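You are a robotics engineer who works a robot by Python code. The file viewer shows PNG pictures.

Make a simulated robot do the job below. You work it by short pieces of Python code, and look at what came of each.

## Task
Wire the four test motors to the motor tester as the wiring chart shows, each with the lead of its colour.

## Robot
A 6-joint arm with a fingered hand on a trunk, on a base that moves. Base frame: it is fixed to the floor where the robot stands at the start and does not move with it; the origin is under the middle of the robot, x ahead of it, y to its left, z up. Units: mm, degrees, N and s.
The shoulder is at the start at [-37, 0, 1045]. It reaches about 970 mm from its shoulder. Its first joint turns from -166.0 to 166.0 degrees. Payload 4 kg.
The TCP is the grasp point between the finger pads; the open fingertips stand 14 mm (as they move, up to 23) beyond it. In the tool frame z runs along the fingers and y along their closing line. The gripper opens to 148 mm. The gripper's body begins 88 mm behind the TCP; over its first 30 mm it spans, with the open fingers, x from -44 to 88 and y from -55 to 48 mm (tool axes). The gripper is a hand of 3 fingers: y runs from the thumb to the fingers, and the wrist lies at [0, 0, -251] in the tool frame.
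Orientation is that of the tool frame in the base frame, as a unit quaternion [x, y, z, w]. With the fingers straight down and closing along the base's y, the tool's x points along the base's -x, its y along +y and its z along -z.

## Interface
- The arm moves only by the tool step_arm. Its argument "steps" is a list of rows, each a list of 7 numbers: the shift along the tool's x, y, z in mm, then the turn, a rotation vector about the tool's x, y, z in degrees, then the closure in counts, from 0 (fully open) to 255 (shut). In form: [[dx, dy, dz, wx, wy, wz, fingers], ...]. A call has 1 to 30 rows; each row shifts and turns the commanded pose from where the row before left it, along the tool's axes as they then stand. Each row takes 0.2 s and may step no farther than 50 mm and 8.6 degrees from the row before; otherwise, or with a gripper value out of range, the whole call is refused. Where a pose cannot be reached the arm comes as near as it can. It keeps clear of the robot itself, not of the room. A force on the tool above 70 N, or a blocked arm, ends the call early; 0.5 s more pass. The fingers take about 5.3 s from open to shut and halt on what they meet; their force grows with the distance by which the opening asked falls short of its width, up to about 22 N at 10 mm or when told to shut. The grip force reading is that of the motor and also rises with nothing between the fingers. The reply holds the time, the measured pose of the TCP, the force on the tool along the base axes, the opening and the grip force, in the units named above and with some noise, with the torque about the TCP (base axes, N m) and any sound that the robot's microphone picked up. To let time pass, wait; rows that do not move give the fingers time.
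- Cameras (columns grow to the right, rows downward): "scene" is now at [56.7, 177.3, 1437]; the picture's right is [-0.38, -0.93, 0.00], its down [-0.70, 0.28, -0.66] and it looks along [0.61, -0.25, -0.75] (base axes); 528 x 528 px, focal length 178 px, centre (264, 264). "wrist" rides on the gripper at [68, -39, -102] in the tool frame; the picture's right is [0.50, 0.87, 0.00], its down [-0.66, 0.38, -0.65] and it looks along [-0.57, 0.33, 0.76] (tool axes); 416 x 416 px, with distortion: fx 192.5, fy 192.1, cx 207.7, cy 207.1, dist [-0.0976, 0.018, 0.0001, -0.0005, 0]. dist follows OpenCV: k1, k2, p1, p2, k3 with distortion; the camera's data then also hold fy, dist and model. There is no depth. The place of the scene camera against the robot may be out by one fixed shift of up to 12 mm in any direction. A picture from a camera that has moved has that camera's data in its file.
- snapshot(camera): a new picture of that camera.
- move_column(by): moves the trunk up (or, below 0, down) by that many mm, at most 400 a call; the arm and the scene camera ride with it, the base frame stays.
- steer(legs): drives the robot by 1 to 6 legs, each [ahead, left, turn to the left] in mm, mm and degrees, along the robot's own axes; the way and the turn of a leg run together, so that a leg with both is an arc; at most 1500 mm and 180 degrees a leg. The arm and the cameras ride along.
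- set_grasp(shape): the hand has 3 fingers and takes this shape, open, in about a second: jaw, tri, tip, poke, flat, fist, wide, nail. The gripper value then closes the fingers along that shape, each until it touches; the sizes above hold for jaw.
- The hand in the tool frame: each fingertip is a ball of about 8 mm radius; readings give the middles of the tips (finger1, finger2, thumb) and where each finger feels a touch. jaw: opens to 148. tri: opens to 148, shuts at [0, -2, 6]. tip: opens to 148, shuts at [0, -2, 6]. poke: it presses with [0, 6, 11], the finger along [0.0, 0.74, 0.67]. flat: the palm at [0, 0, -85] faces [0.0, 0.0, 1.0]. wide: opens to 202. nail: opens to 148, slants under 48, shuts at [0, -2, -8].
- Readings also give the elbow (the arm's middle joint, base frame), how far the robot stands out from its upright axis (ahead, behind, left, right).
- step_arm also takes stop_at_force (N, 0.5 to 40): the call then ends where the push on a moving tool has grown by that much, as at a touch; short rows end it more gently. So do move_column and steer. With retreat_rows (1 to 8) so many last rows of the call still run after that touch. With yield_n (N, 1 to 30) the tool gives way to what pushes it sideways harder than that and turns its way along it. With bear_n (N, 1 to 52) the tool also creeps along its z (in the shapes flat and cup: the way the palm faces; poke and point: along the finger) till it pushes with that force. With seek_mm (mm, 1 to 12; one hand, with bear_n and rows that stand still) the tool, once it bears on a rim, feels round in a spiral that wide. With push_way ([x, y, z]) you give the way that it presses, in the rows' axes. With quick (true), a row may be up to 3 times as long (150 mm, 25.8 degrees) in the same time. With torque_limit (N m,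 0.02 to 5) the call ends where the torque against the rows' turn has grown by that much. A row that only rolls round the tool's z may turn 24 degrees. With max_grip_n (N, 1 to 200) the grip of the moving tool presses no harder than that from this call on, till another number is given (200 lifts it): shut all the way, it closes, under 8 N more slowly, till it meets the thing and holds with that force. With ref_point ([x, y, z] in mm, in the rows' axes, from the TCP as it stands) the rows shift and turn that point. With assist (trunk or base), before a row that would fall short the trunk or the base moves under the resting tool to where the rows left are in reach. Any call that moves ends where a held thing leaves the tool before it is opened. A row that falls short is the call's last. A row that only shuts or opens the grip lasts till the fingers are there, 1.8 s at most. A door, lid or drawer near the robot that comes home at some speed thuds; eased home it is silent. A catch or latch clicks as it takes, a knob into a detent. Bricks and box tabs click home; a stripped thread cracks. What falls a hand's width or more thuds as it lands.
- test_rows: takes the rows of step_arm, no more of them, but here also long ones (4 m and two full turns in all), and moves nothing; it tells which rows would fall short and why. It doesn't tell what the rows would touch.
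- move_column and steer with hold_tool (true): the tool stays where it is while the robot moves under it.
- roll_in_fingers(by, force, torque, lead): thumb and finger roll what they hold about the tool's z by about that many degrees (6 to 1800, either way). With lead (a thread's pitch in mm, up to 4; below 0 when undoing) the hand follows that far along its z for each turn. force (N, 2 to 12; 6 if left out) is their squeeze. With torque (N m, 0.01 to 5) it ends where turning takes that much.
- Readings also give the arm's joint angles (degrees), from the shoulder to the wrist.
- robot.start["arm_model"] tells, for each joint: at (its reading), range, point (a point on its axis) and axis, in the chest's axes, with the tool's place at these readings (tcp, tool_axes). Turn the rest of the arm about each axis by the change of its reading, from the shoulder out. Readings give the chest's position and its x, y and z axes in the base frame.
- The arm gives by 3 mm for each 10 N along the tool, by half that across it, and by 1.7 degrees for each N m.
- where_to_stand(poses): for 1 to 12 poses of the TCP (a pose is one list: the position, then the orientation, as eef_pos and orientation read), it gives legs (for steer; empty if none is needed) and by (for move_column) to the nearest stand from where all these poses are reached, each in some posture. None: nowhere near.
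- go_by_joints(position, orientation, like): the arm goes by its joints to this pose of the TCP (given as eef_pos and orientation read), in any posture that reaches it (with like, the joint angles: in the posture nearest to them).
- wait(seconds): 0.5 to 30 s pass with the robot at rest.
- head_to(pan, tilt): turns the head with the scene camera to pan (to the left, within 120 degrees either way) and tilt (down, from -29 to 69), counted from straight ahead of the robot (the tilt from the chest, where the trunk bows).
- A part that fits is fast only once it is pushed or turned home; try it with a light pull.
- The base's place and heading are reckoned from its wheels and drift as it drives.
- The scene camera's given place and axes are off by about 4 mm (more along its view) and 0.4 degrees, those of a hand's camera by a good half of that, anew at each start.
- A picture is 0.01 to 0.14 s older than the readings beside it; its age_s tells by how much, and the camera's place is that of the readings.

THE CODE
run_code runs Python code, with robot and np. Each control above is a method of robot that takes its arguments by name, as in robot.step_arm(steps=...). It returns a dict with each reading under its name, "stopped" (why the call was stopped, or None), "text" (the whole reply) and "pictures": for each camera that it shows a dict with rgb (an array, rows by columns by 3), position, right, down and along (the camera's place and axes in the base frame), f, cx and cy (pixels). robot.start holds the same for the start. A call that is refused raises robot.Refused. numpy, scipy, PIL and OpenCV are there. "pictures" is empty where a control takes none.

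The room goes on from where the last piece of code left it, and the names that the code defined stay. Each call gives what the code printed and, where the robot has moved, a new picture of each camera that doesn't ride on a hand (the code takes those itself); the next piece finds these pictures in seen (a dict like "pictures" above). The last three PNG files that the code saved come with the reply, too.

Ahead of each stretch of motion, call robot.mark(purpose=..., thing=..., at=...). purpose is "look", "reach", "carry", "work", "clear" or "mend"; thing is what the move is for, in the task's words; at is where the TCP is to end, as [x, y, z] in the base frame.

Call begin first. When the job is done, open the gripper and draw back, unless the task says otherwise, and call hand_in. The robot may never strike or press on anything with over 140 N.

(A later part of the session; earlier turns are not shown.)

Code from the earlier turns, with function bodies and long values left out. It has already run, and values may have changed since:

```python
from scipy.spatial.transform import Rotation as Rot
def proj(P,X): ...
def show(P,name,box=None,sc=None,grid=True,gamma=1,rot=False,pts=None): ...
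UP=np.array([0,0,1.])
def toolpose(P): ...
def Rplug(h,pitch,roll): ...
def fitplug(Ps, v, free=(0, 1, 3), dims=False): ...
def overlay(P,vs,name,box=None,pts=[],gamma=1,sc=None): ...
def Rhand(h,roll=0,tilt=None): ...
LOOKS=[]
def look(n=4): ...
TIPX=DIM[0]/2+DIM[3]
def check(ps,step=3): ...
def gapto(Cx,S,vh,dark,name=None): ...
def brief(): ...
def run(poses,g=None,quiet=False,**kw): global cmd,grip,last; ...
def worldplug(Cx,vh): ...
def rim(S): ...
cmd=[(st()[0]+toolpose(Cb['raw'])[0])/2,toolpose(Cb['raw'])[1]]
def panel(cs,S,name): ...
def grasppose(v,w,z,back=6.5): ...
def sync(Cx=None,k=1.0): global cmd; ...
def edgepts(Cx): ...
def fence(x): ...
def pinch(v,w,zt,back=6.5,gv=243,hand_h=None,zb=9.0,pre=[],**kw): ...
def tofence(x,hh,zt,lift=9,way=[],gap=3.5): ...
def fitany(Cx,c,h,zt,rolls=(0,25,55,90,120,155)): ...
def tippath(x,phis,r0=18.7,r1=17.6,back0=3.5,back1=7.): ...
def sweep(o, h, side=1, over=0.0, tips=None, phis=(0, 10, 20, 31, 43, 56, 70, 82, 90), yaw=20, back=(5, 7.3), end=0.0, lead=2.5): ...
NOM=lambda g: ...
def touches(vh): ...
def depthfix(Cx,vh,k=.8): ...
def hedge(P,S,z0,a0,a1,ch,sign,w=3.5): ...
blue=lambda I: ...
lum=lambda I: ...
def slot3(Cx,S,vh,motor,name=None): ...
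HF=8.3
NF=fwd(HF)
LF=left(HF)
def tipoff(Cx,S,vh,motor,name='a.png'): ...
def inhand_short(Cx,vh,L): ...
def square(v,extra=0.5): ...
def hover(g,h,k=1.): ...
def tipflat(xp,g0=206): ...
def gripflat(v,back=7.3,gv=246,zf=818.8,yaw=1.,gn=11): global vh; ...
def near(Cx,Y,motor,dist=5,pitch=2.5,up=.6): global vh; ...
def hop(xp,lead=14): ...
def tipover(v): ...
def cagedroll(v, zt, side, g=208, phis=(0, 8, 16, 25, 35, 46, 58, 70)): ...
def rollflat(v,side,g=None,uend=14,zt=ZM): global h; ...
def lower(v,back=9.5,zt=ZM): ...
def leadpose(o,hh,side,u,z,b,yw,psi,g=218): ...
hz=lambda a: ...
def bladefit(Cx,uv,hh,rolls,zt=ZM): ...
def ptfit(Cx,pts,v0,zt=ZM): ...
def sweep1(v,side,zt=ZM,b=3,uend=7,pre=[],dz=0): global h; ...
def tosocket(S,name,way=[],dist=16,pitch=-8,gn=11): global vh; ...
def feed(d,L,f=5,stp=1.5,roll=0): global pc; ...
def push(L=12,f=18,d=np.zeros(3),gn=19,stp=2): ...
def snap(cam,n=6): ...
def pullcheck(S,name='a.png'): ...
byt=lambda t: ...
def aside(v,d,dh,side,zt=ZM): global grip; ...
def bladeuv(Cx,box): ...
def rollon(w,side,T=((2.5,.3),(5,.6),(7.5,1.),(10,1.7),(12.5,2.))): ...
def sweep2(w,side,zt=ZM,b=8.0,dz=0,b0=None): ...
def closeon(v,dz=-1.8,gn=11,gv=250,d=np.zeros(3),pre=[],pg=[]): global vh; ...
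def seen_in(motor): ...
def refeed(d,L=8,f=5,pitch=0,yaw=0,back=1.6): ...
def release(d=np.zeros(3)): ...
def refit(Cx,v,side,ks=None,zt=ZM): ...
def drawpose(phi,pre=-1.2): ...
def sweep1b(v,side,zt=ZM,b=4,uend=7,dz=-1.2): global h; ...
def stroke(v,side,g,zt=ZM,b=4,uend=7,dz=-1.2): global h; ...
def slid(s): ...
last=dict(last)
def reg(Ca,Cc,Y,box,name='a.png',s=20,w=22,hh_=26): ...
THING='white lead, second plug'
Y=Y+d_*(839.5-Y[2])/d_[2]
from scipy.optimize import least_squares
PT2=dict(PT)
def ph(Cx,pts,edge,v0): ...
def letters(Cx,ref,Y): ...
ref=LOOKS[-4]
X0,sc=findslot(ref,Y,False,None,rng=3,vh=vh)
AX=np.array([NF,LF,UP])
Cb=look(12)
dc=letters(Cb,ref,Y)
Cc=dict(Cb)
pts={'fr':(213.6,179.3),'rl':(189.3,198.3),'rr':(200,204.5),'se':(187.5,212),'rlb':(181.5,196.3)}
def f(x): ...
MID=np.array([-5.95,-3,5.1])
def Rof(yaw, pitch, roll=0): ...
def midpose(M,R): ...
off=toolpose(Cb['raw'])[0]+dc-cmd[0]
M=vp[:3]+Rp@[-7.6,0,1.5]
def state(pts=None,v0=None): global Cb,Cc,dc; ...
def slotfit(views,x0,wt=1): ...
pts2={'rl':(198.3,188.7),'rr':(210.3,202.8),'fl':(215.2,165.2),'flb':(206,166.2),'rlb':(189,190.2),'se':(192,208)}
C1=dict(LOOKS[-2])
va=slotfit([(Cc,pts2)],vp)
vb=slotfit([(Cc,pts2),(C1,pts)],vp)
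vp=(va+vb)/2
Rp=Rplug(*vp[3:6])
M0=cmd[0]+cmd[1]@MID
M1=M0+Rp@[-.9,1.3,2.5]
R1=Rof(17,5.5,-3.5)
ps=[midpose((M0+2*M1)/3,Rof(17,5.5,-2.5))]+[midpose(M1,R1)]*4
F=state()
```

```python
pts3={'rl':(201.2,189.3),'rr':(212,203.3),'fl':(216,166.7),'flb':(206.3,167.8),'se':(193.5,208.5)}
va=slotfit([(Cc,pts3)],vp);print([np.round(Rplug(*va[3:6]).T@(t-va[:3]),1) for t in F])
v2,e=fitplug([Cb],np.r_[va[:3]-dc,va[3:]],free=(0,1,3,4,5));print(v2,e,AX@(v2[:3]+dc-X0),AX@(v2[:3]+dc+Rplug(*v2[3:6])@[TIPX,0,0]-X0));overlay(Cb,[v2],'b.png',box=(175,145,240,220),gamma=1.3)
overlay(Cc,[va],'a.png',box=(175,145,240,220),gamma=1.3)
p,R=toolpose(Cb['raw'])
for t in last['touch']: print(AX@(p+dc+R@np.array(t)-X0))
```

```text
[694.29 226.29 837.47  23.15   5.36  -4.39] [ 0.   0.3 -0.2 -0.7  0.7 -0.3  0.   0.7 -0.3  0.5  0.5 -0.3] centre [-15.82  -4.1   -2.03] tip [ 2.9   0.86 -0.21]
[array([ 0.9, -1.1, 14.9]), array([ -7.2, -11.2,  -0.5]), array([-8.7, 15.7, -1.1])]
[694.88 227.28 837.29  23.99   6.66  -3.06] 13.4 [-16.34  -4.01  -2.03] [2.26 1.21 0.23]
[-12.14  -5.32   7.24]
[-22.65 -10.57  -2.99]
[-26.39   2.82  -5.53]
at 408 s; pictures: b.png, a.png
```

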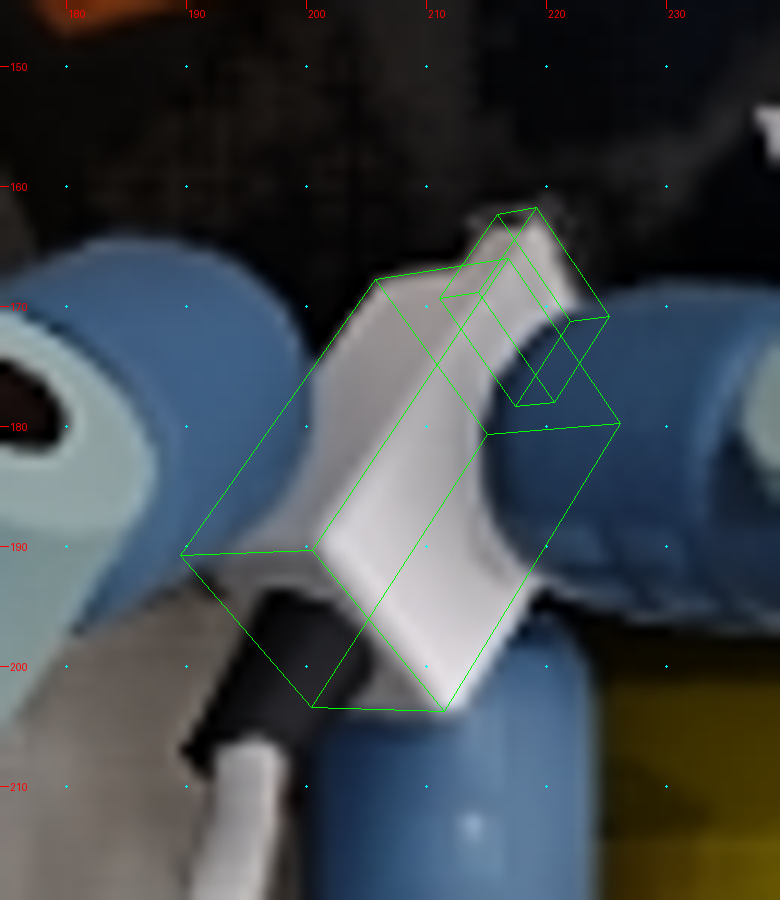

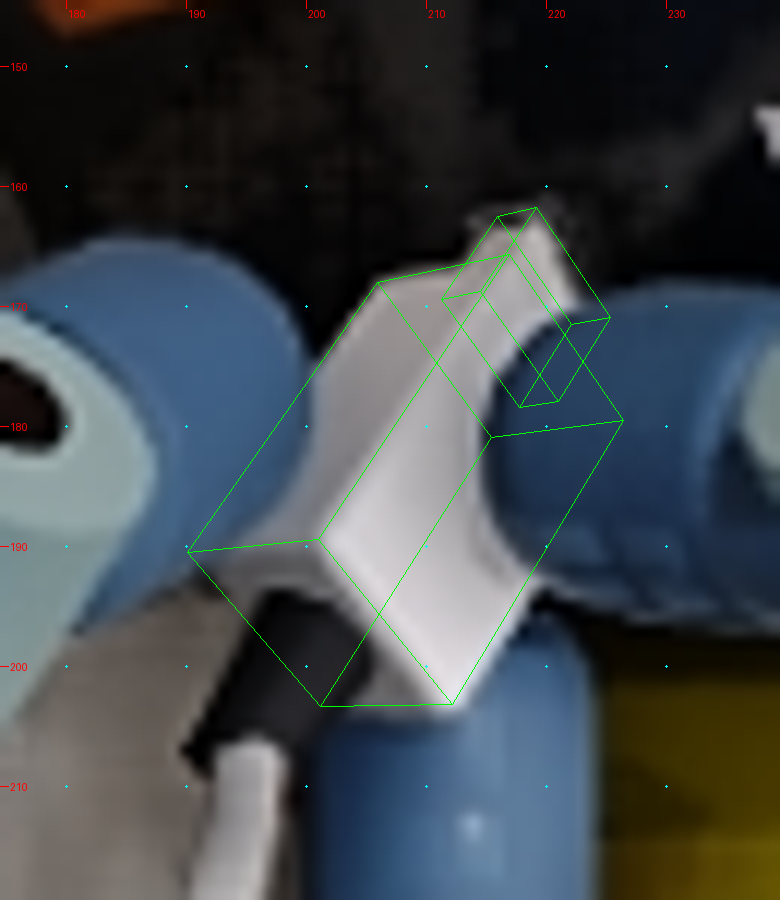

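```python
vp=np.r_[va[:3],23.5,6,-3.7];off=toolpose(Cb['raw'])[0]+dc-cmd[0];piv=X0+1.5*NF+.5*LF-off
rv=Rot.from_matrix(Rplug(HF,0,0)@Rplug(*vp[3:6]).T).as_rotvec();p0,R0=cmd[0].copy(),cmd[1];ps=[]
for k in (.15,.4,.65,.87,1):
    A=Rot.from_rotvec(rv*k).as_matrix();ps.append((piv+A@(p0-piv)+2.5*min(1,k*1.6)*NF-.5*k*LF,A@R0))
assert check(ps);robot.mark(purpose='work',thing=THING+' (push into socket A)',at=(ps[-1][0]+5*NF).tolist())
run(ps,250,max_grip_n=12)
F=state();vq=np.r_[X0-16.5*NF,HF,0,0]
v2,e=fitplug([Cb],np.r_[vq[:3]-dc,vq[3:]],free=(0,1,3,4,5));print(v2,e,AX@(v2[:3]+dc-X0),AX@(v2[:3]+dc+Rplug(*v2[3:6])@[TIPX,0,0]-X0))
overlay(Cc,[vq],'a.png',box=(175,145,240,220),gamma=1.3,pts=[vq[:3]-23*NF]);show(Cb,'b.png',(175,145,240,220),14,gamma=1.3)
```

```text
n 5 min [-39.  38. 108.  22. -44.  34.   0.] max [-34.  38. 113.  48. -39.  45.   0.] maxstep [2. 0. 2. 8. 2. 3. 0.]
t 409.8 F fwd -4.2 left -2.4 up 2.6 grip 11.9 [[9.2, 6.3, 5.7], [-10.4, 7.1, 6.5], [0.3, -15.4, 5.1]] [[4.6, 7.0, 11.8], [-7.4, 2.8, 6.2], [-3.3, -10.6, 4.7]]
  at [685.3 228.7 848.3] off plan [-1.51 -0.38 -0.63] [-0.01  0.09 -0.22] q [-40.  38.   0. 108.  48. -40.  34.]
cam corr fwd -0.5 left -0.7 up 1.6 [ 0.07 -0.27 -0.13  0.13  0.07  0.13] [0.58, 0.97, 0.99]
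[('f1', array([-14.5,  -0.5,  15.1])), ('f2', array([-23.2, -10.1,   0.4])), ('th', array([-24.9,  14.8,   0.8]))] mid [-24.78   0.94   0.72]
[693.09 231.12 837.88   7.68  -5.55   1.36] 15.2 [-16.8    0.17   0.  ] [ 2.56 -0.04 -1.88]
at 410 s; pictures: scene, a.png, b.png
```

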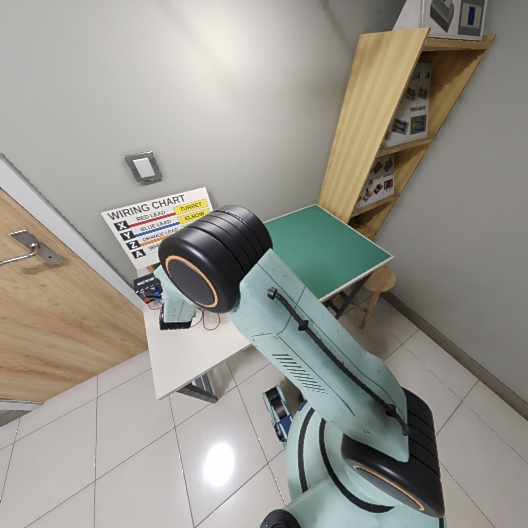

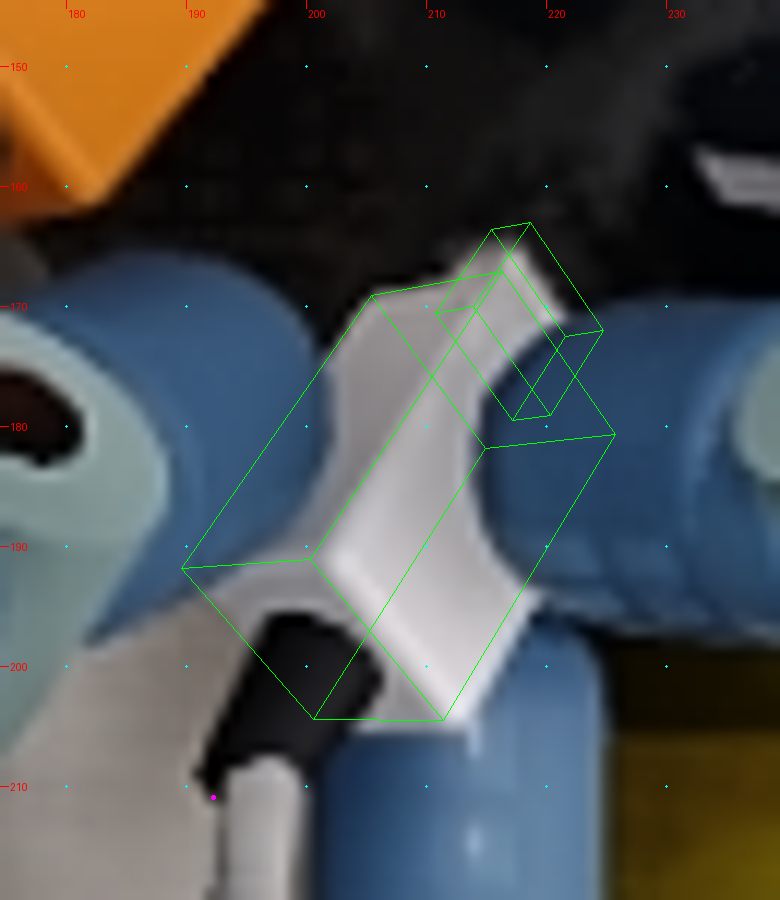

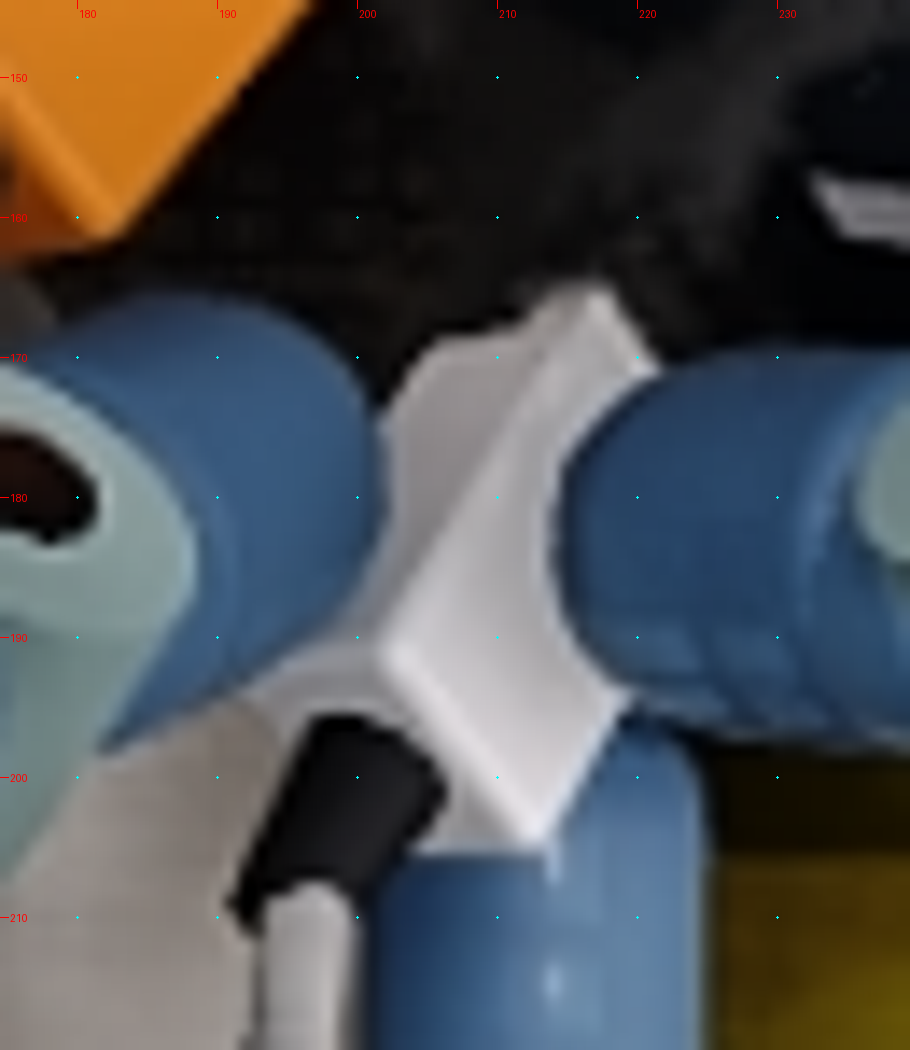

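```python
p0,R=cmd[0].copy(),cmd[1];d=-1.3*UP-1.6*LF;n=6
run([(p0+d*min(1,(i+2)/5)+NF*9*(i+1)/n,R) for i in range(n)],255,stop_at_force=16,max_grip_n=19)
F=state()
fs=[fitplug([Cb],np.r_[X0-k*NF-dc,HF,0,0],free=(0,1,3,4,5)) for k in (12,14,16)];v2,e=min(fs,key=lambda f:f[1]);print(v2,e,AX@(v2[:3]+dc-X0))
vq=np.r_[X0-11.65*NF,HF,0,0];overlay(Cc,[vq],'c.png',box=(175,145,240,220),gamma=1.3,pts=[vq[:3]-23*NF]);show(Cb,'b.png',(175,145,240,220),14,gamma=1.3);panel([LOOKS[-2],Cb],Y,'a.png')
```

```text
t 411.5 F fwd -16.9 left 0.1 up 8.3 grip 19.3 [[6.6, 4.5, 3.8], [-10.1, 6.5, 4.6], [0.3, -15.4, 5.1]] [[3.9, 5.7, 11.7], [-8.3, 2.8, 5.0], [-1.4, -11.4, 5.2]]
  at [688.4 228.2 849.2] off plan [-7.54 -0.6   1.57] [0.01 0.04 0.04] q [-39.  38.   0. 107.  48. -39.  34.]
cam corr fwd 0.0 left -1.4 up 1.6 [ 0.14 -0.4  -0.27  0.2   0.13  0.2 ] [0.5, 0.98, 0.99]
[('f1', array([-14.4,  -1.3,  15.4])), ('f2', array([-21.4, -10.6,   3.2])), ('th', array([-21.5,  13.6,   2.5]))] mid [-21.4   -0.29   2.49]
[696.76 229.23 837.91  17.1   11.45 -11.15] 13.9 [-12.94  -2.92   0.  ]
at 411 s; pictures: scene, c.png, b.png, a.png
```

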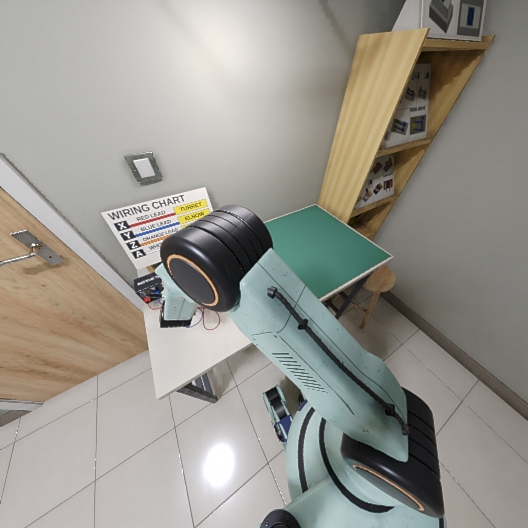

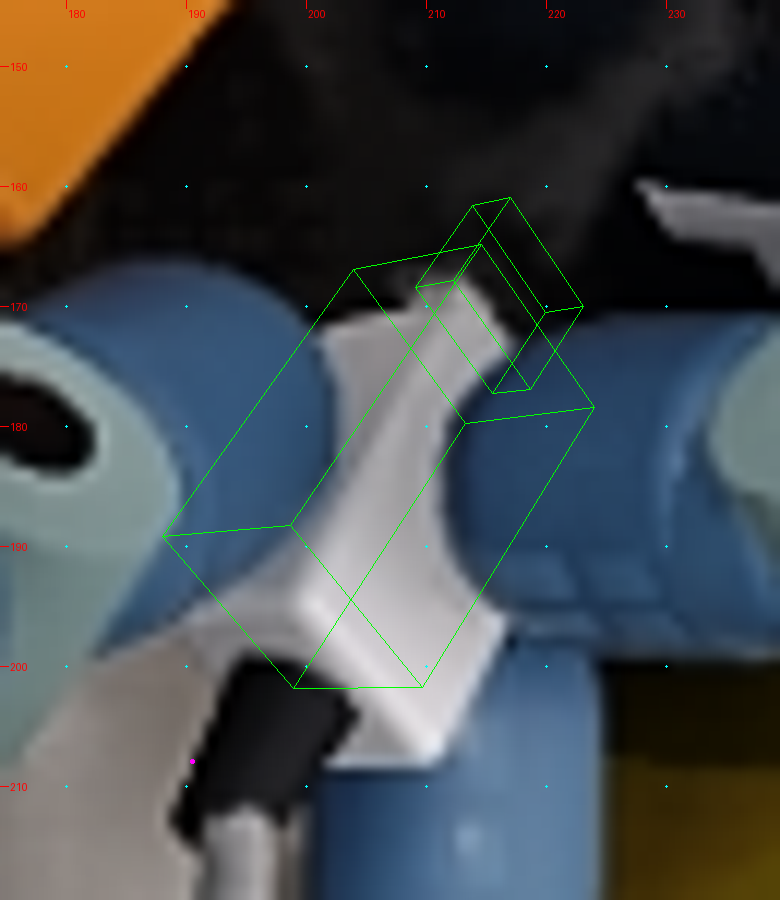

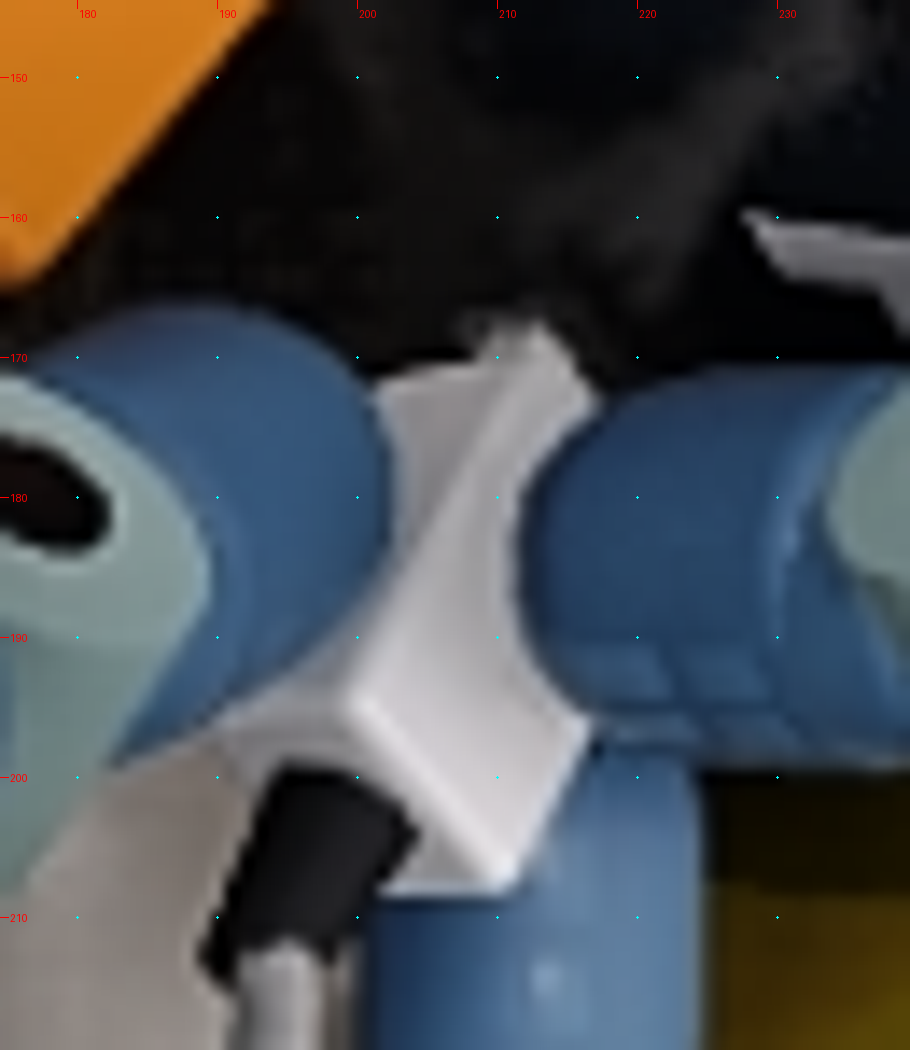

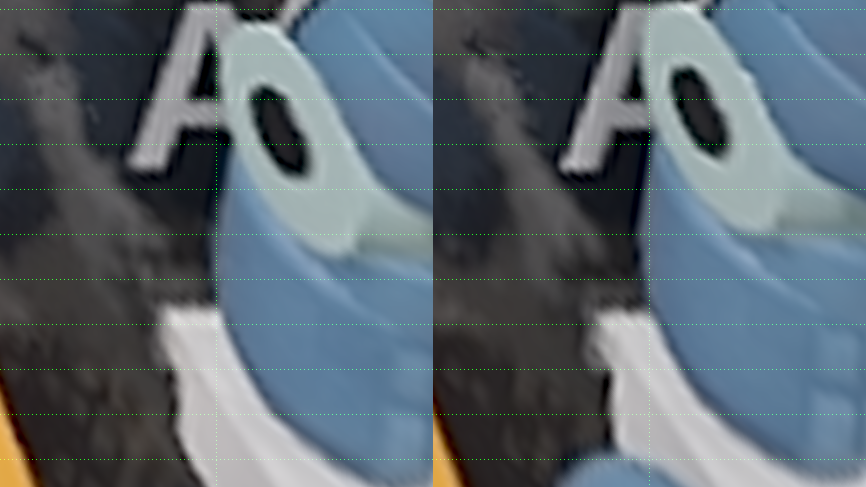

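```python
pts4={'rl':(199.7,194.7),'rr':(210.5,207.6),'flb':(201.2,171.9),'rlb':(189.7,196.4),'se':(192.5,214.5)}
va=slotfit([(Cc,pts4)],vq);print([np.round(Rplug(*va[3:6]).T@(t-va[:3]),1) for t in F])
v2,e=fitplug([Cb],np.r_[va[:3]-dc,va[3:]],free=(0,1,3,4,5));print(v2,e,AX@(v2[:3]+dc-X0),AX@(v2[:3]+dc+Rplug(*v2[3:6])@[TIPX,0,0]-X0));overlay(Cb,[v2],'b.png',box=(175,145,240,220),gamma=1.3)
overlay(Cc,[va],'a.png',box=(175,145,240,220),gamma=1.3)
p,R=toolpose(Cb['raw'])
for t in last['touch']: print(AX@(p+dc+R@np.array(t)-X0))
print(last['moment'],AX@np.array(last['moment']),AX@(p+dc-X0)); show(Cb,'c.png')
```

```text
[693.28 229.51 841.13  11.35  -5.27   2.99] [ 0.3  0.2 -0.2 -0.7  0.3  0.4 -0.6 -0.2 -0.   0.4  0.2 -0. ] centre [-16.36  -0.77   1.63] tip [ 2.98  0.26 -0.16]
[array([ 0.6,  0.1, 13.9]), array([-5.7, -9.5,  1.6]), array([-4.5, 14.6, -0.3])]
[694.8  230.11 839.54  16.47   8.97  -8.78] 14.2 [-14.75  -1.77   1.63] [4.26 0.96 4.66]
[-8.85 -3.51  9.44]
[-21.14  -6.53   2.96]
[-21.26   9.26   2.69]
[-0.03, -0.13, 0.1] [-0.05 -0.12  0.1 ] [-21.98  -0.32  10.87]
at 411 s; pictures: b.png, a.png, c.png
```

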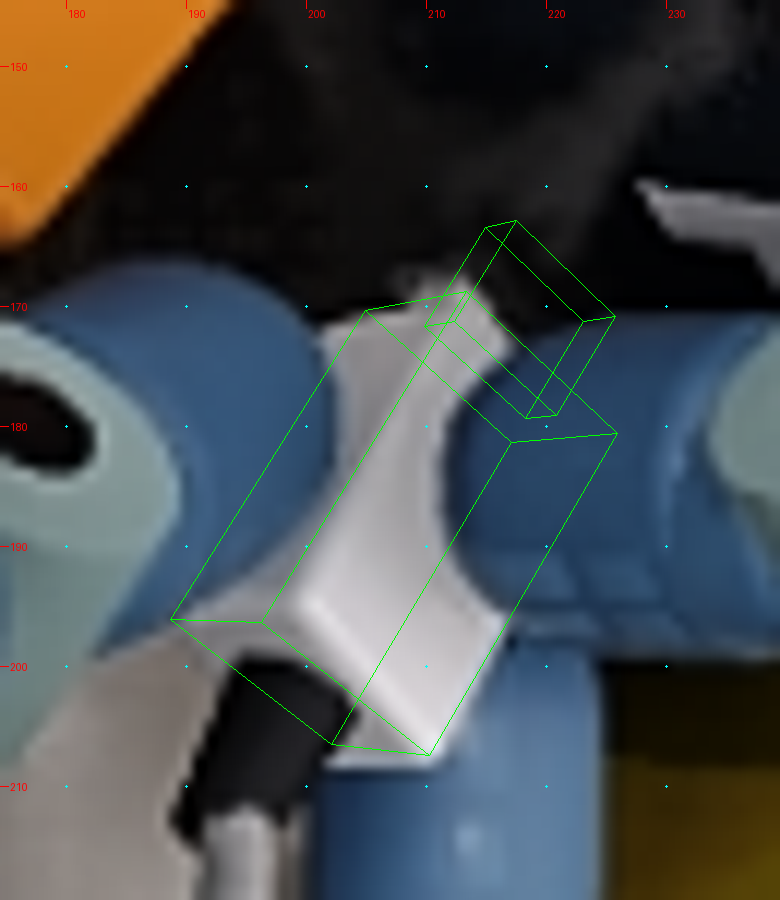

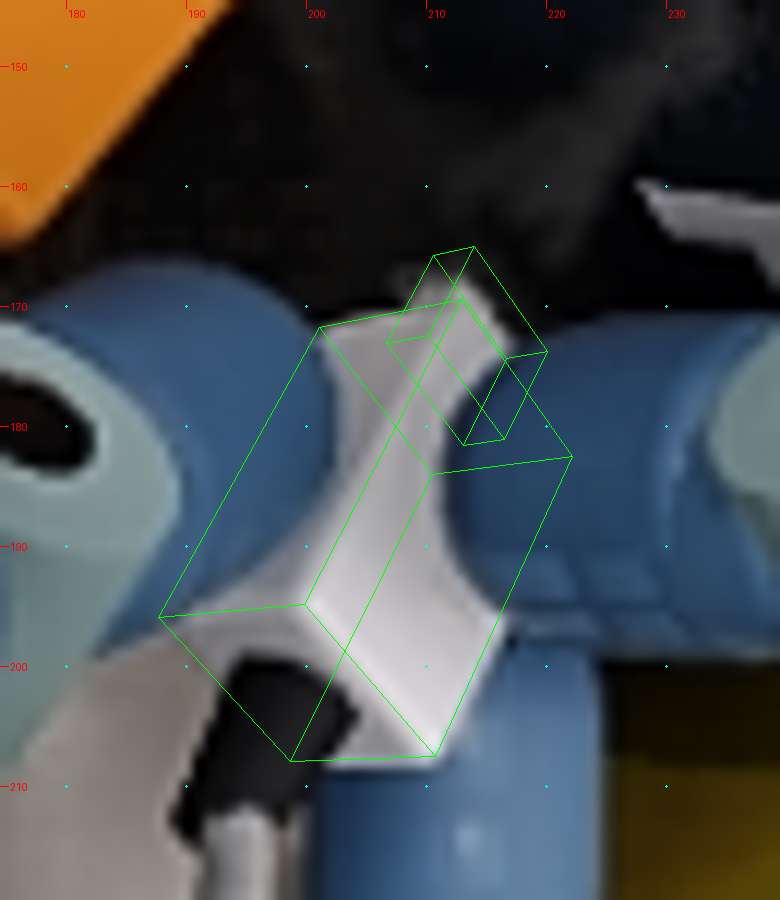

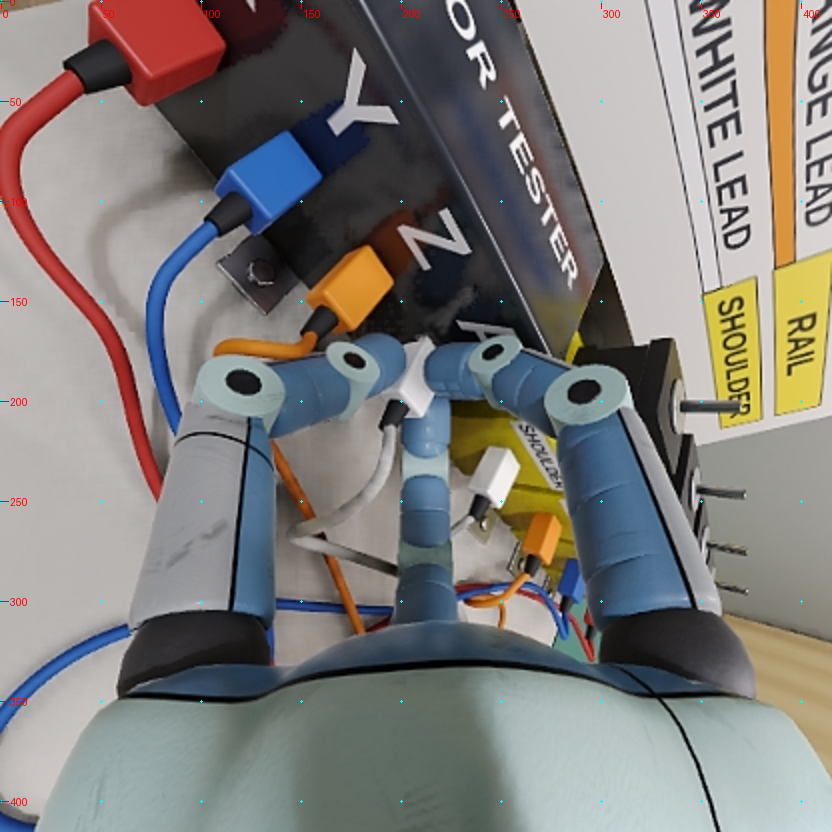

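```python
for i,c in enumerate(LOOKS):
    L=c.get('L')
    if L is None or 'moment' not in L: continue
    p=np.array(L['eef_pos'])
    if p[0]>660 and p[2]>838 and p[1]>-30:
        R=Rot.from_quat(L['orientation']).as_matrix();T=np.array(L['fingertips']);rel_=AX@R@(T[0]-(T[1]+T[2])/2)
        print(i-len(LOOKS),L['time_s'],np.round(p),'F',np.round(AX@L['force'],1),'M',np.round(AX@L['moment'],2),'g',L['finger_force'],'f1',np.round(rel_,1),'pitch %.0f'%-(LF@Rot.from_matrix(R@Rhand(HF).T).as_rotvec(degrees=True)),'SNAP' if 'snap' in L['text'] else '')
```

```text
-143 64.8 [661. 335. 853.] F [ 0.7 -0.   0. ] M [ 0.04  0.04 -0.01] g 18.0 f1 [ 1.1  0.6 11. ] pitch 12 
-142 66.2 [665. 336. 850.] F [-0.5  0.3  0.6] M [0.   0.02 0.02] g 17.6 f1 [ 2.1  2.  11.9] pitch 12 
-141 67.8 [666. 338. 852.] F [-0.6  1.6  0.4] M [0.01 0.01 0.05] g 18.1 f1 [ 3.5  2.5 10.5] pitch 12 
-140 85.7 [669. 341. 854.] F [-5.9 -0.1  3.1] M [-0.03 -0.01 -0.05] g 21.0 f1 [ 4.  -0.1 11.3] pitch 7 
-139 88.8 [673. 340. 851.] F [-14.7  -1.5   5.9] M [-0.05  0.01 -0.03] g 19.2 f1 [ 2.9  0.8 11.8] pitch 13 SNAP
-138 90.2 [672. 340. 851.] F [-4.8 -1.6  3.5] M [-0.01  0.01 -0.03] g 20.4 f1 [ 3.5  1.5 11.2] pitch 13 
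-137 91.5 [672. 339. 852.] F [4.6 1.2 0.8] M [ 0.03 -0.06  0.02] g 19.1 f1 [ 2.7  1.6 12.1] pitch 13 
-127 121.9 [693. -21. 854.] F [-0.5  0.4  1.3] M [ 0.01  0.03 -0.03] g 3.6 f1 [ 4.7  2.3 11.7] pitch 11 
-126 122.8 [694. -21. 854.] F [ 0.3 -0.2  0.2] M [-0.01  0.    0.01] g 8.6 f1 [-0.1  1.6  9.8] pitch 11 
-125 123.4 [694. -21. 854.] F [-0.2  0.6 -0.4] M [ 0.   -0.04  0.  ] g 15.4 f1 [-0.2  3.4  9.5] pitch 11 
-124 124.9 [711. -17. 854.] F [ 0.  -1.2  0.7] M [-0.   -0.01  0.02] g 15.5 f1 [-0.2  0.5  8.9] pitch 6 
-123 126.6 [716. -17. 853.] F [-0.9  0.   0.9] M [ 0.02  0.03 -0.03] g 19.3 f1 [-0.2  0.5  8.9] pitch 6 
-122 127.3 [716. -19. 855.] F [0.9 1.1 0.6] M [-0.01 -0.03  0.  ] g 16.1 f1 [0.9 0.8 7.9] pitch 6 
-121 129.3 [719. -18. 856.] F [-4.5  0.3  1.7] M [0.01 0.03 0.02] g 21.9 f1 [1.6 1.8 8. ] pitch 6 
-120 131.9 [721. -18. 853.] F [-3.   0.9  1.2] M [ 0.01 -0.01 -0.03] g 21.9 f1 [0.8 1.4 7.6] pitch 11 
-119 133.6 [724. -17. 853.] F [-16.    2.1   3.8] M [0.01 0.12 0.03] g 21.7 f1 [0.8 1.4 7.6] pitch 11 SNAP
-118 135.1 [722. -17. 855.] F [ 4.  -0.2 -3.6] M [ 0.02 -0.01 -0.01] g 21.9 f1 [2.1 0.8 7.7] pitch 11 
-107 171.1 [689.  41. 852.] F [-0.2 -0.2 -0.3] M [-0.01  0.03  0.01] g 10.5 f1 [ 0.9 -0.4  9.8] pitch 5 
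-106 172.2 [704.  39. 852.] F [ 0.3 -0.7 -0.5] M [ 0.    0.01 -0.04] g 10.8 f1 [ 0.3 -0.7  9.8] pitch 9 
-105 173.8 [706.  40. 849.] F [-1.2 -0.   0.1] M [ 0.01  0.05 -0.01] g 11.1 f1 [ 0.3 -0.3  9.2] pitch 9 
-104 175.5 [708.  42. 852.] F [-2.1 -0.1  0.7] M [-0.   -0.03  0.02] g 11.3 f1 [ 1.  -0.   9.7] pitch 9 
-103 177.4 [713.  45. 854.] F [-13.4  -0.5   4. ] M [-0.06  0.1  -0.05] g 10.6 f1 [-0.9  1.1  8.6] pitch 9 
-102 178.6 [720.  44. 853.] F [-14.9  -0.4   6.5] M [-0.01  0.04 -0.04] g 11.2 f1 [-3.3 -0.3  9.1] pitch 9 
-101 181.2 [720.  43. 854.] F [-5.6  1.5  5.1] M [-0.03  0.07 -0.03] g 21.6 f1 [-5.5 -0.5  3.3] pitch 9 
-100 186.8 [709.  43. 848.] F [-9.9  2.5 -0.2] M [-0.06 -0.21  0.07] g 0.0 f1 [19.2 -4.  27.7] pitch 9 
-99 189.0 [714.  44. 850.] F [-5.8 -0.2  2.8] M [ 0.02 -0.03 -0.01] g 16.8 f1 [ 4.6  0.8 13.2] pitch 9 
-98 190.5 [717.  44. 851.] F [-15.    0.1   2.3] M [-0.01  0.02  0.  ] g 16.7 f1 [ 2.9 -0.1 12.1] pitch 9 
-97 191.5 [720.  44. 850.] F [-16.1   0.1   2.9] M [-0.01  0.06  0.  ] g 17.0 f1 [ 1.6 -0.1 12.9] pitch 9 
-96 192.6 [718.  45. 852.] F [0.9 0.9 0.6] M [ 0.02  0.01 -0.01] g 11.6 f1 [ 2.4  0.3 12.5] pitch 9 
-95 193.5 [718.  45. 852.] F [4.2 0.8 0.7] M [ 0.03 -0.07  0.03] g 17.2 f1 [ 3.7  1.7 11.2] pitch 9 
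-94 195.9 [705.  41. 866.] F [ 0.4  0.6 -0.4] M [ 0.04 -0.04  0.02] g 0.0 f1 [22.3 -3.8 31.2] pitch 9 
-72 255.8 [663. 298. 852.] F [ 0.   0.2 -0.9] M [-0.03  0.02  0.01] g 10.8 f1 [ 3.1 -0.4 11.8] pitch 9 
-71 257.9 [669. 303. 853.] F [-0.9  0.1 -0.2] M [0.03 0.04 0.02] g 11.1 f1 [ 3.3  0.8 10.6] pitch 9 
-70 259.2 [674. 304. 855.] F [-13.1   1.8   2.9] M [0.04 0.06 0.  ] g 18.9 f1 [ 3.8  1.5 11.5] pitch 9 
-69 260.6 [678. 305. 854.] F [-16.2  -1.5   2.6] M [-0.04  0.11 -0.03] g 19.0 f1 [ 2.4  1.4 10.8] pitch 9 SNAP
-68 262.1 [676. 303. 853.] F [ 3.7 -1.7 -0.1] M [ 0.02 -0.05  0.02] g 19.3 f1 [1.4 1.1 9.6] pitch 10 
-67 263.9 [666. 300. 870.] F [ 0.1  0.2 -1.1] M [ 0.02  0.01 -0.02] g 0.0 f1 [15.8  1.  27.3] pitch 9 
-60 288.2 [677. 101. 849.] F [-0.3 -1.  -0.4] M [0.03 0.05 0.01] g 7.8 f1 [2.2 0.  9.8] pitch 8 
-59 289.3 [689. 100. 852.] F [ 0.2 -0.4  0.1] M [ 0.02 -0.02 -0.04] g 7.6 f1 [ 0.7 -0.8 10.2] pitch 15 
-58 291.5 [698. 103. 851.] F [-0.8  0.8  0.7] M [-0.04  0.01 -0.03] g 10.4 f1 [ 0.8  0.  10.3] pitch 15 
-57 293.5 [706. 104. 856.] F [-17.6  -1.2   4.5] M [-0.04  0.08 -0.02] g 19.1 f1 [-0.7  0.3  8.4] pitch 15 
-56 294.3 [708. 105. 854.] F [-15.1   0.1   6.6] M [-0.05 -0.06  0.01] g 18.9 f1 [-0.7  0.3  8.4] pitch 15 SNAP
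-55 295.4 [704. 104. 852.] F [4.3 1.8 4.5] M [ 0.01 -0.11  0.03] g 18.7 f1 [0.5 0.5 9.5] pitch 16 
-54 298.2 [694. 101. 867.] F [ 0.2 -0.2  0.4] M [0.01 0.01 0.02] g 0.0 f1 [14.8 -3.3 27.6] pitch 15 
-50 314.2 [661. 262. 852.] F [ 0.5 -0.7 -0.8] M [-0.02  0.   -0.01] g 11.1 f1 [ 3.3 -0.4  8.9] pitch 5 
-49 315.2 [674. 264. 854.] F [ 0.  -0.6 -0.2] M [-0.03 -0.02  0.  ] g 11.2 f1 [ 3.8 -1.4  8.4] pitch 4 
-48 316.9 [677. 263. 853.] F [-2.5  0.5 -0.7] M [-0.02  0.02  0.02] g 11.2 f1 [2.2 1.  8.7] pitch 4 
-47 318.4 [676. 265. 854.] F [-1.2  1.1  0.4] M [0.01 0.02 0.03] g 11.1 f1 [ 2.6 -1.1  8.4] pitch 7 
-46 320.1 [677. 265. 854.] F [-1.8 -1.   0.2] M [-0.01 -0.02 -0.01] g 10.6 f1 [ 2.2 -1.   8.5] pitch 7 
-45 321.8 [684. 267. 856.] F [-9.1  0.2  4.3] M [-0.01  0.03  0.03] g 19.0 f1 [-0.2 -0.4  7.7] pitch 7 SNAP
-44 323.3 [681. 266. 855.] F [ 2.2 -0.   2.3] M [ 0.03 -0.08 -0.01] g 19.0 f1 [-0.2 -0.8  7.6] pitch 7 
-43 324.9 [685. 266. 856.] F [-5.4  2.8  5.3] M [ 0.03  0.02 -0.04] g 19.1 f1 [-1.8  0.6  5. ] pitch 6 
-42 326.6 [677. 265. 871.] F [0.  0.7 0.3] M [-0.04 -0.01  0.02] g 0.1 f1 [22.3 -1.5 28.9] pitch 7 
-25 370.9 [671. 158. 853.] F [-0.3 -0.8  1. ] M [-0.   -0.02  0.04] g 11.1 f1 [ 2.2  0.7 11.1] pitch 9 
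-24 371.8 [682. 162. 852.] F [-0.6  0.3  0. ] M [-0.   -0.03  0.02] g 10.8 f1 [ 1.1  0.1 10.7] pitch 10 
-23 373.9 [688. 163. 854.] F [-1.4 -0.3 -0.4] M [-0.01  0.   -0.01] g 11.0 f1 [ 2.  -0.  10.9] pitch 10 
-22 375.8 [697. 165. 854.] F [-13.7  -1.2   2.8] M [-0.07  0.09 -0.02] g 19.0 f1 [0.4 1.  9.8] pitch 10 SNAP
-21 377.3 [694. 164. 854.] F [ 7.  -0.3 -0.2] M [-0.03 -0.1   0.02] g 18.4 f1 [ 1.9  0.2 10.5] pitch 10 
-20 378.2 [696. 165. 854.] F [-2.6 -1.   0.3] M [ 0.    0.03 -0.01] g 19.1 f1 [ 1.2 -0.4 10.3] pitch 10 
-19 380.4 [691. 165. 870.] F [-0.3 -0.5  0.1] M [-0.03  0.02  0.03] g 0.1 f1 [18.4 -2.6 28.6] pitch 10 
-13 396.5 [667. 227. 852.] F [ 0.4 -0.6  0.1] M [ 0.03 -0.    0.02] g 10.4 f1 [ 3.1 -1.5 10.4] pitch 4 
-12 396.5 [667. 227. 852.] F [ 0.4 -0.6  0.1] M [ 0.03 -0.    0.02] g 10.4 f1 [ 3.1 -1.5 10.4] pitch 4 
-11 397.6 [675. 228. 852.] F [-0.8  0.1  0.7] M [ 0.02 -0.03  0.  ] g 11.5 f1 [ 0.4 -1.   9.6] pitch 2 
-10 399.2 [682. 228. 853.] F [-0.4 -0.1  1. ] M [0.   0.03 0.02] g 10.8 f1 [ 1.5 -0.8 10.1] pitch 4 
-9 401.1 [682. 230. 855.] F [-1.9  0.5  0.4] M [-0.01  0.02 -0.03] g 11.6 f1 [ 1.8 -1.8 10.7] pitch 3 
-8 402.8 [686. 231. 852.] F [-16.8   1.7   3.7] M [-0.09  0.12 -0.02] g 19.0 f1 [-2.5 -1.3  8.6] pitch 2 
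-7 404.0 [694. 234. 856.] F [-3.   5.9  2. ] M [0.07 0.02 0.01] g 19.4 f1 [-17.5  -0.7  -3.2] pitch 3 
-6 405.2 [683. 228. 863.] F [-0.9 -0.4  1.1] M [-0.04 -0.01  0.01] g 0.1 f1 [14.5 -1.5 21.7] pitch 9 
-5 405.2 [683. 228. 863.] F [-0.9 -0.4  1.1] M [-0.04 -0.01  0.01] g 0.1 f1 [14.5 -1.5 21.7] pitch 9 
-4 407.0 [687. 221. 842.] F [-0.9  1.   0.9] M [ 0.    0.03 -0.04] g 0.1 f1 [13.3  1.7 25.1] pitch 14 
-3 408.3 [685. 223. 846.] F [ 0.9 -0.2  0.1] M [ 0.01 -0.02  0.  ] g 6.3 f1 [ 7.6 -0.3 16.7] pitch 14 
-2 409.8 [685. 229. 848.] F [-4.2 -2.4  2.6] M [-0.04 -0.05  0.04] g 11.9 f1 [ 9.6 -2.9 14.6] pitch 8 
-1 411.5 [688. 228. 849.] F [-16.9   0.1   8.3] M [-0.05 -0.12  0.1 ] g 19.3 f1 [ 7.1 -2.8 12.5] pitch 8
at 411 s; pictures: none, as the robot has not moved
```

```python
def about(pose,piv,yaw=0,pitch=0,roll=0):
    A=Rot.from_rotvec(UP*yaw-LF*pitch+NF*roll,degrees=True).as_matrix();return (piv+A@(pose[0]-piv),A@pose[1])
p0,R0=cmd[0].copy(),cmd[1];M0=p0+R0@MID;tp=M0+24.4*NF-2.6*UP;ps=[]
for k in (.2,.4,.6,.8,1,1):
    q=about(about((p0,R0),M0,yaw=-2*k,pitch=3.5*k),tp,yaw=-2*k,pitch=5.5*k,roll=-2.5*k);ps.append((q[0]+1.5*k*NF,q[1]))
assert check(ps)
run(ps,255,stop_at_force=9,max_grip_n=19)
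F=state()
overlay(Cc,[vq],'c.png',box=(175,145,240,220),gamma=1.3,pts=[vq[:3]-23*NF]);show(Cb,'b.png',(175,145,240,220),14,gamma=1.3);panel([LOOKS[-2],Cb],Y,'a.png');print(AX@last['moment'])
```

```text
n 6 min [-41.  40. 105.  47. -52.  34.   0.] max [-39.  44. 106.  48. -41.  37.   0.] maxstep [1. 1. 0. 0. 3. 1. 0.]
t 412.9 F fwd -10.8 left -0.1 up 5.3 grip 19.1 [[6.6, 4.5, 3.8], [-10.3, 8.4, 4.6], [0.1, -14.9, 4.1]] [[4.1, 4.9, 10.9], [-6.5, 2.5, 5.0], [-2.7, -11.8, 5.4]]
   >> heard: snap
  at [690.5 230.3 847.2] off plan [-5.33  0.15  2.14] [-0.25  0.12  0.15] q [-42.  43.   0. 106.  48. -53.  37.]
cam corr fwd -1.9 left -0.0 up 1.1 [ 0.09 -0.27 -0.17  0.14  0.08  0.14] [0.41, 0.96, 0.98]
[('f1', array([-12.7,  -0.1,  12.8])), ('f2', array([-18.2, -11.4,   0.8])), ('th', array([-17.6,  14. ,  -1.1]))] mid [-17.54   0.66  -1.02]
[0.08 0.01 0.23]
at 413 s; pictures: scene, c.png, b.png, a.png
```

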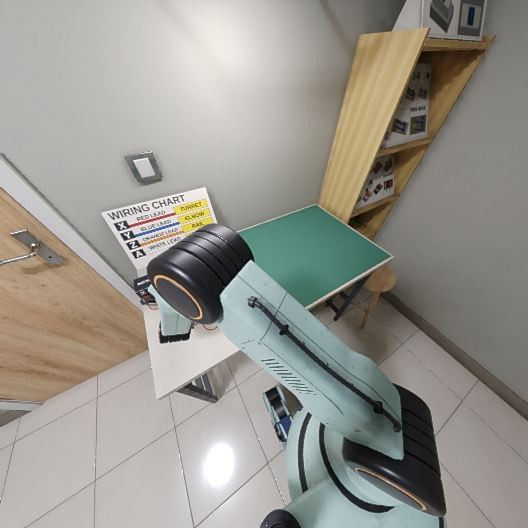

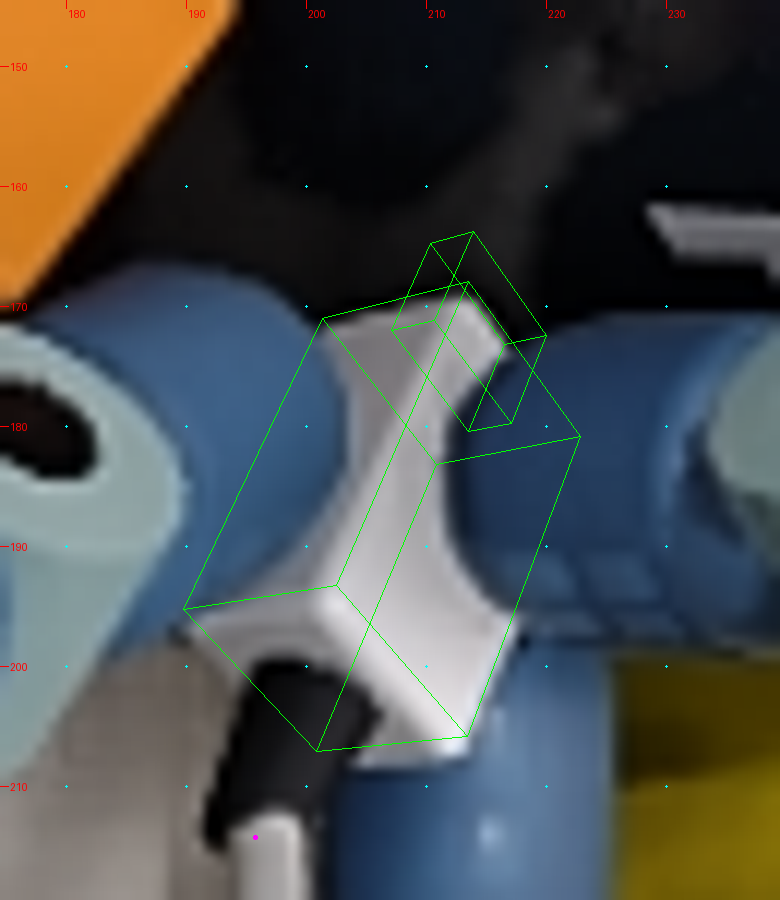

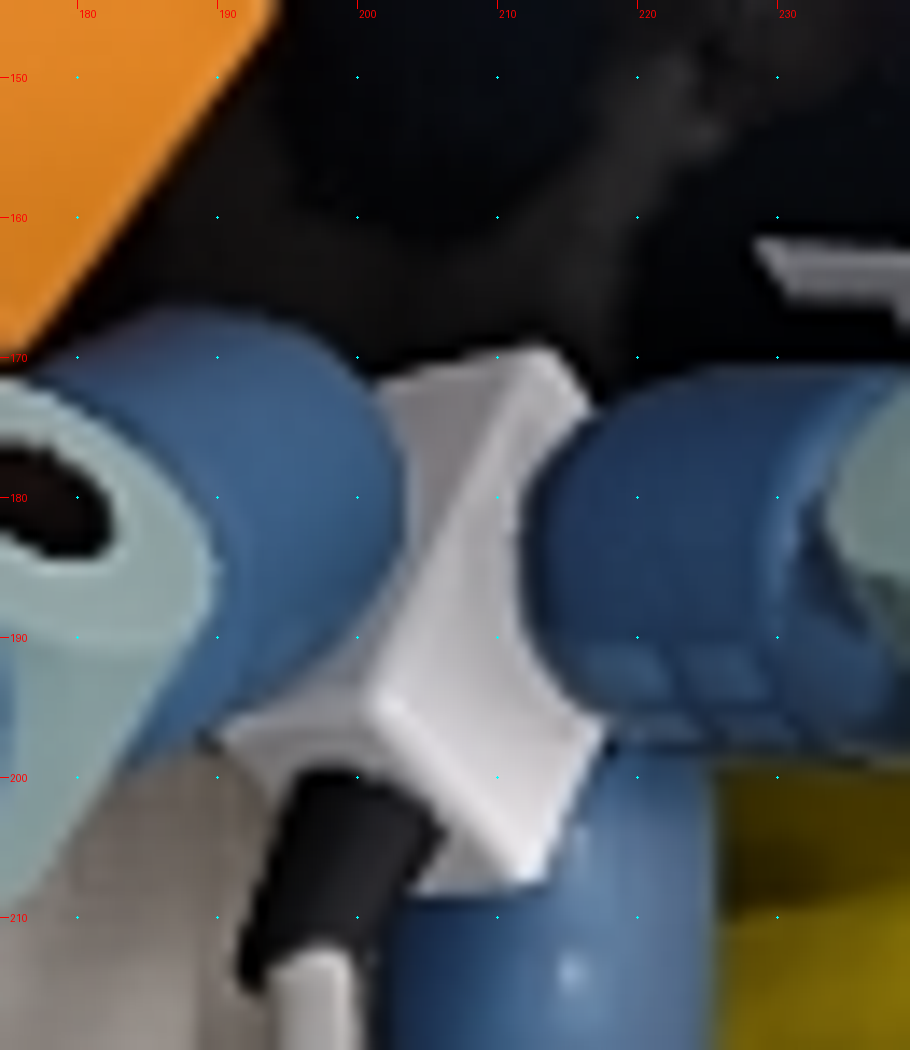

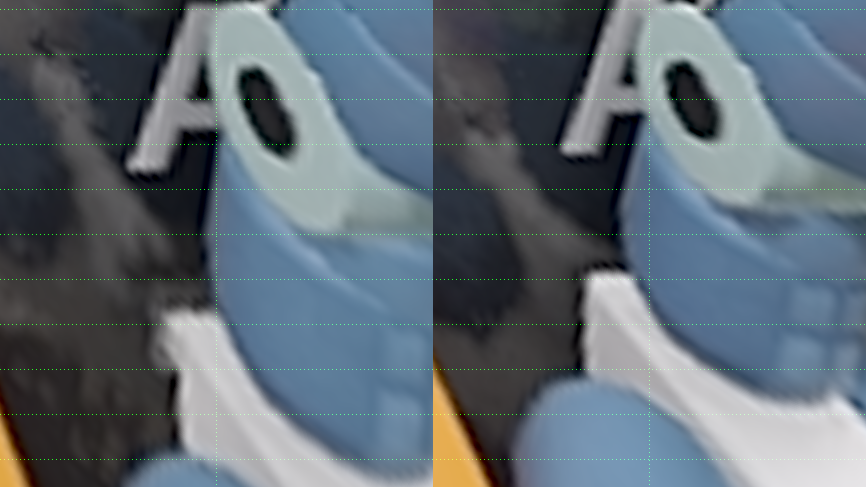

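```python
show(Cb,'c.png',(90,110,250,230),7)
p0,R0=cmd[0].copy(),cmd[1];M0=p0+R0@MID;d=-7*NF+1.4*UP;ps=[]
for k in (.4,.8,1,1,1):
    q=about((p0,R0),M0,yaw=3.5*k,pitch=-3*k);ps.append((q[0]+k*d,q[1]))
run(ps,255);Cb=look();panel([LOOKS[-2],Cb],Y,'a.png');show(Cb,'b.png');print(AX@last['mean force'],AX@last['moment'])
```

```text
t 413.9 F fwd 2.3 left 0.8 up 5.2 grip 19.3 [[6.6, 4.5, 3.8], [-9.6, 8.0, 5.4], [0.1, -14.9, 4.1]] [[4.7, 6.1, 11.0], [-6.9, 4.6, 4.8], [-2.7, -10.7, 4.2]]
  at [690.1 229.  847.3] off plan [ 0.78 -0.1   0.76] [ 0.13 -0.47 -0.01] q [-40.  41.   0. 108.  44. -49.  37.]
[2.26 0.75 5.15] [ 0.01 -0.12 -0.03]
at 414 s; pictures: scene, c.png, a.png, b.png
```

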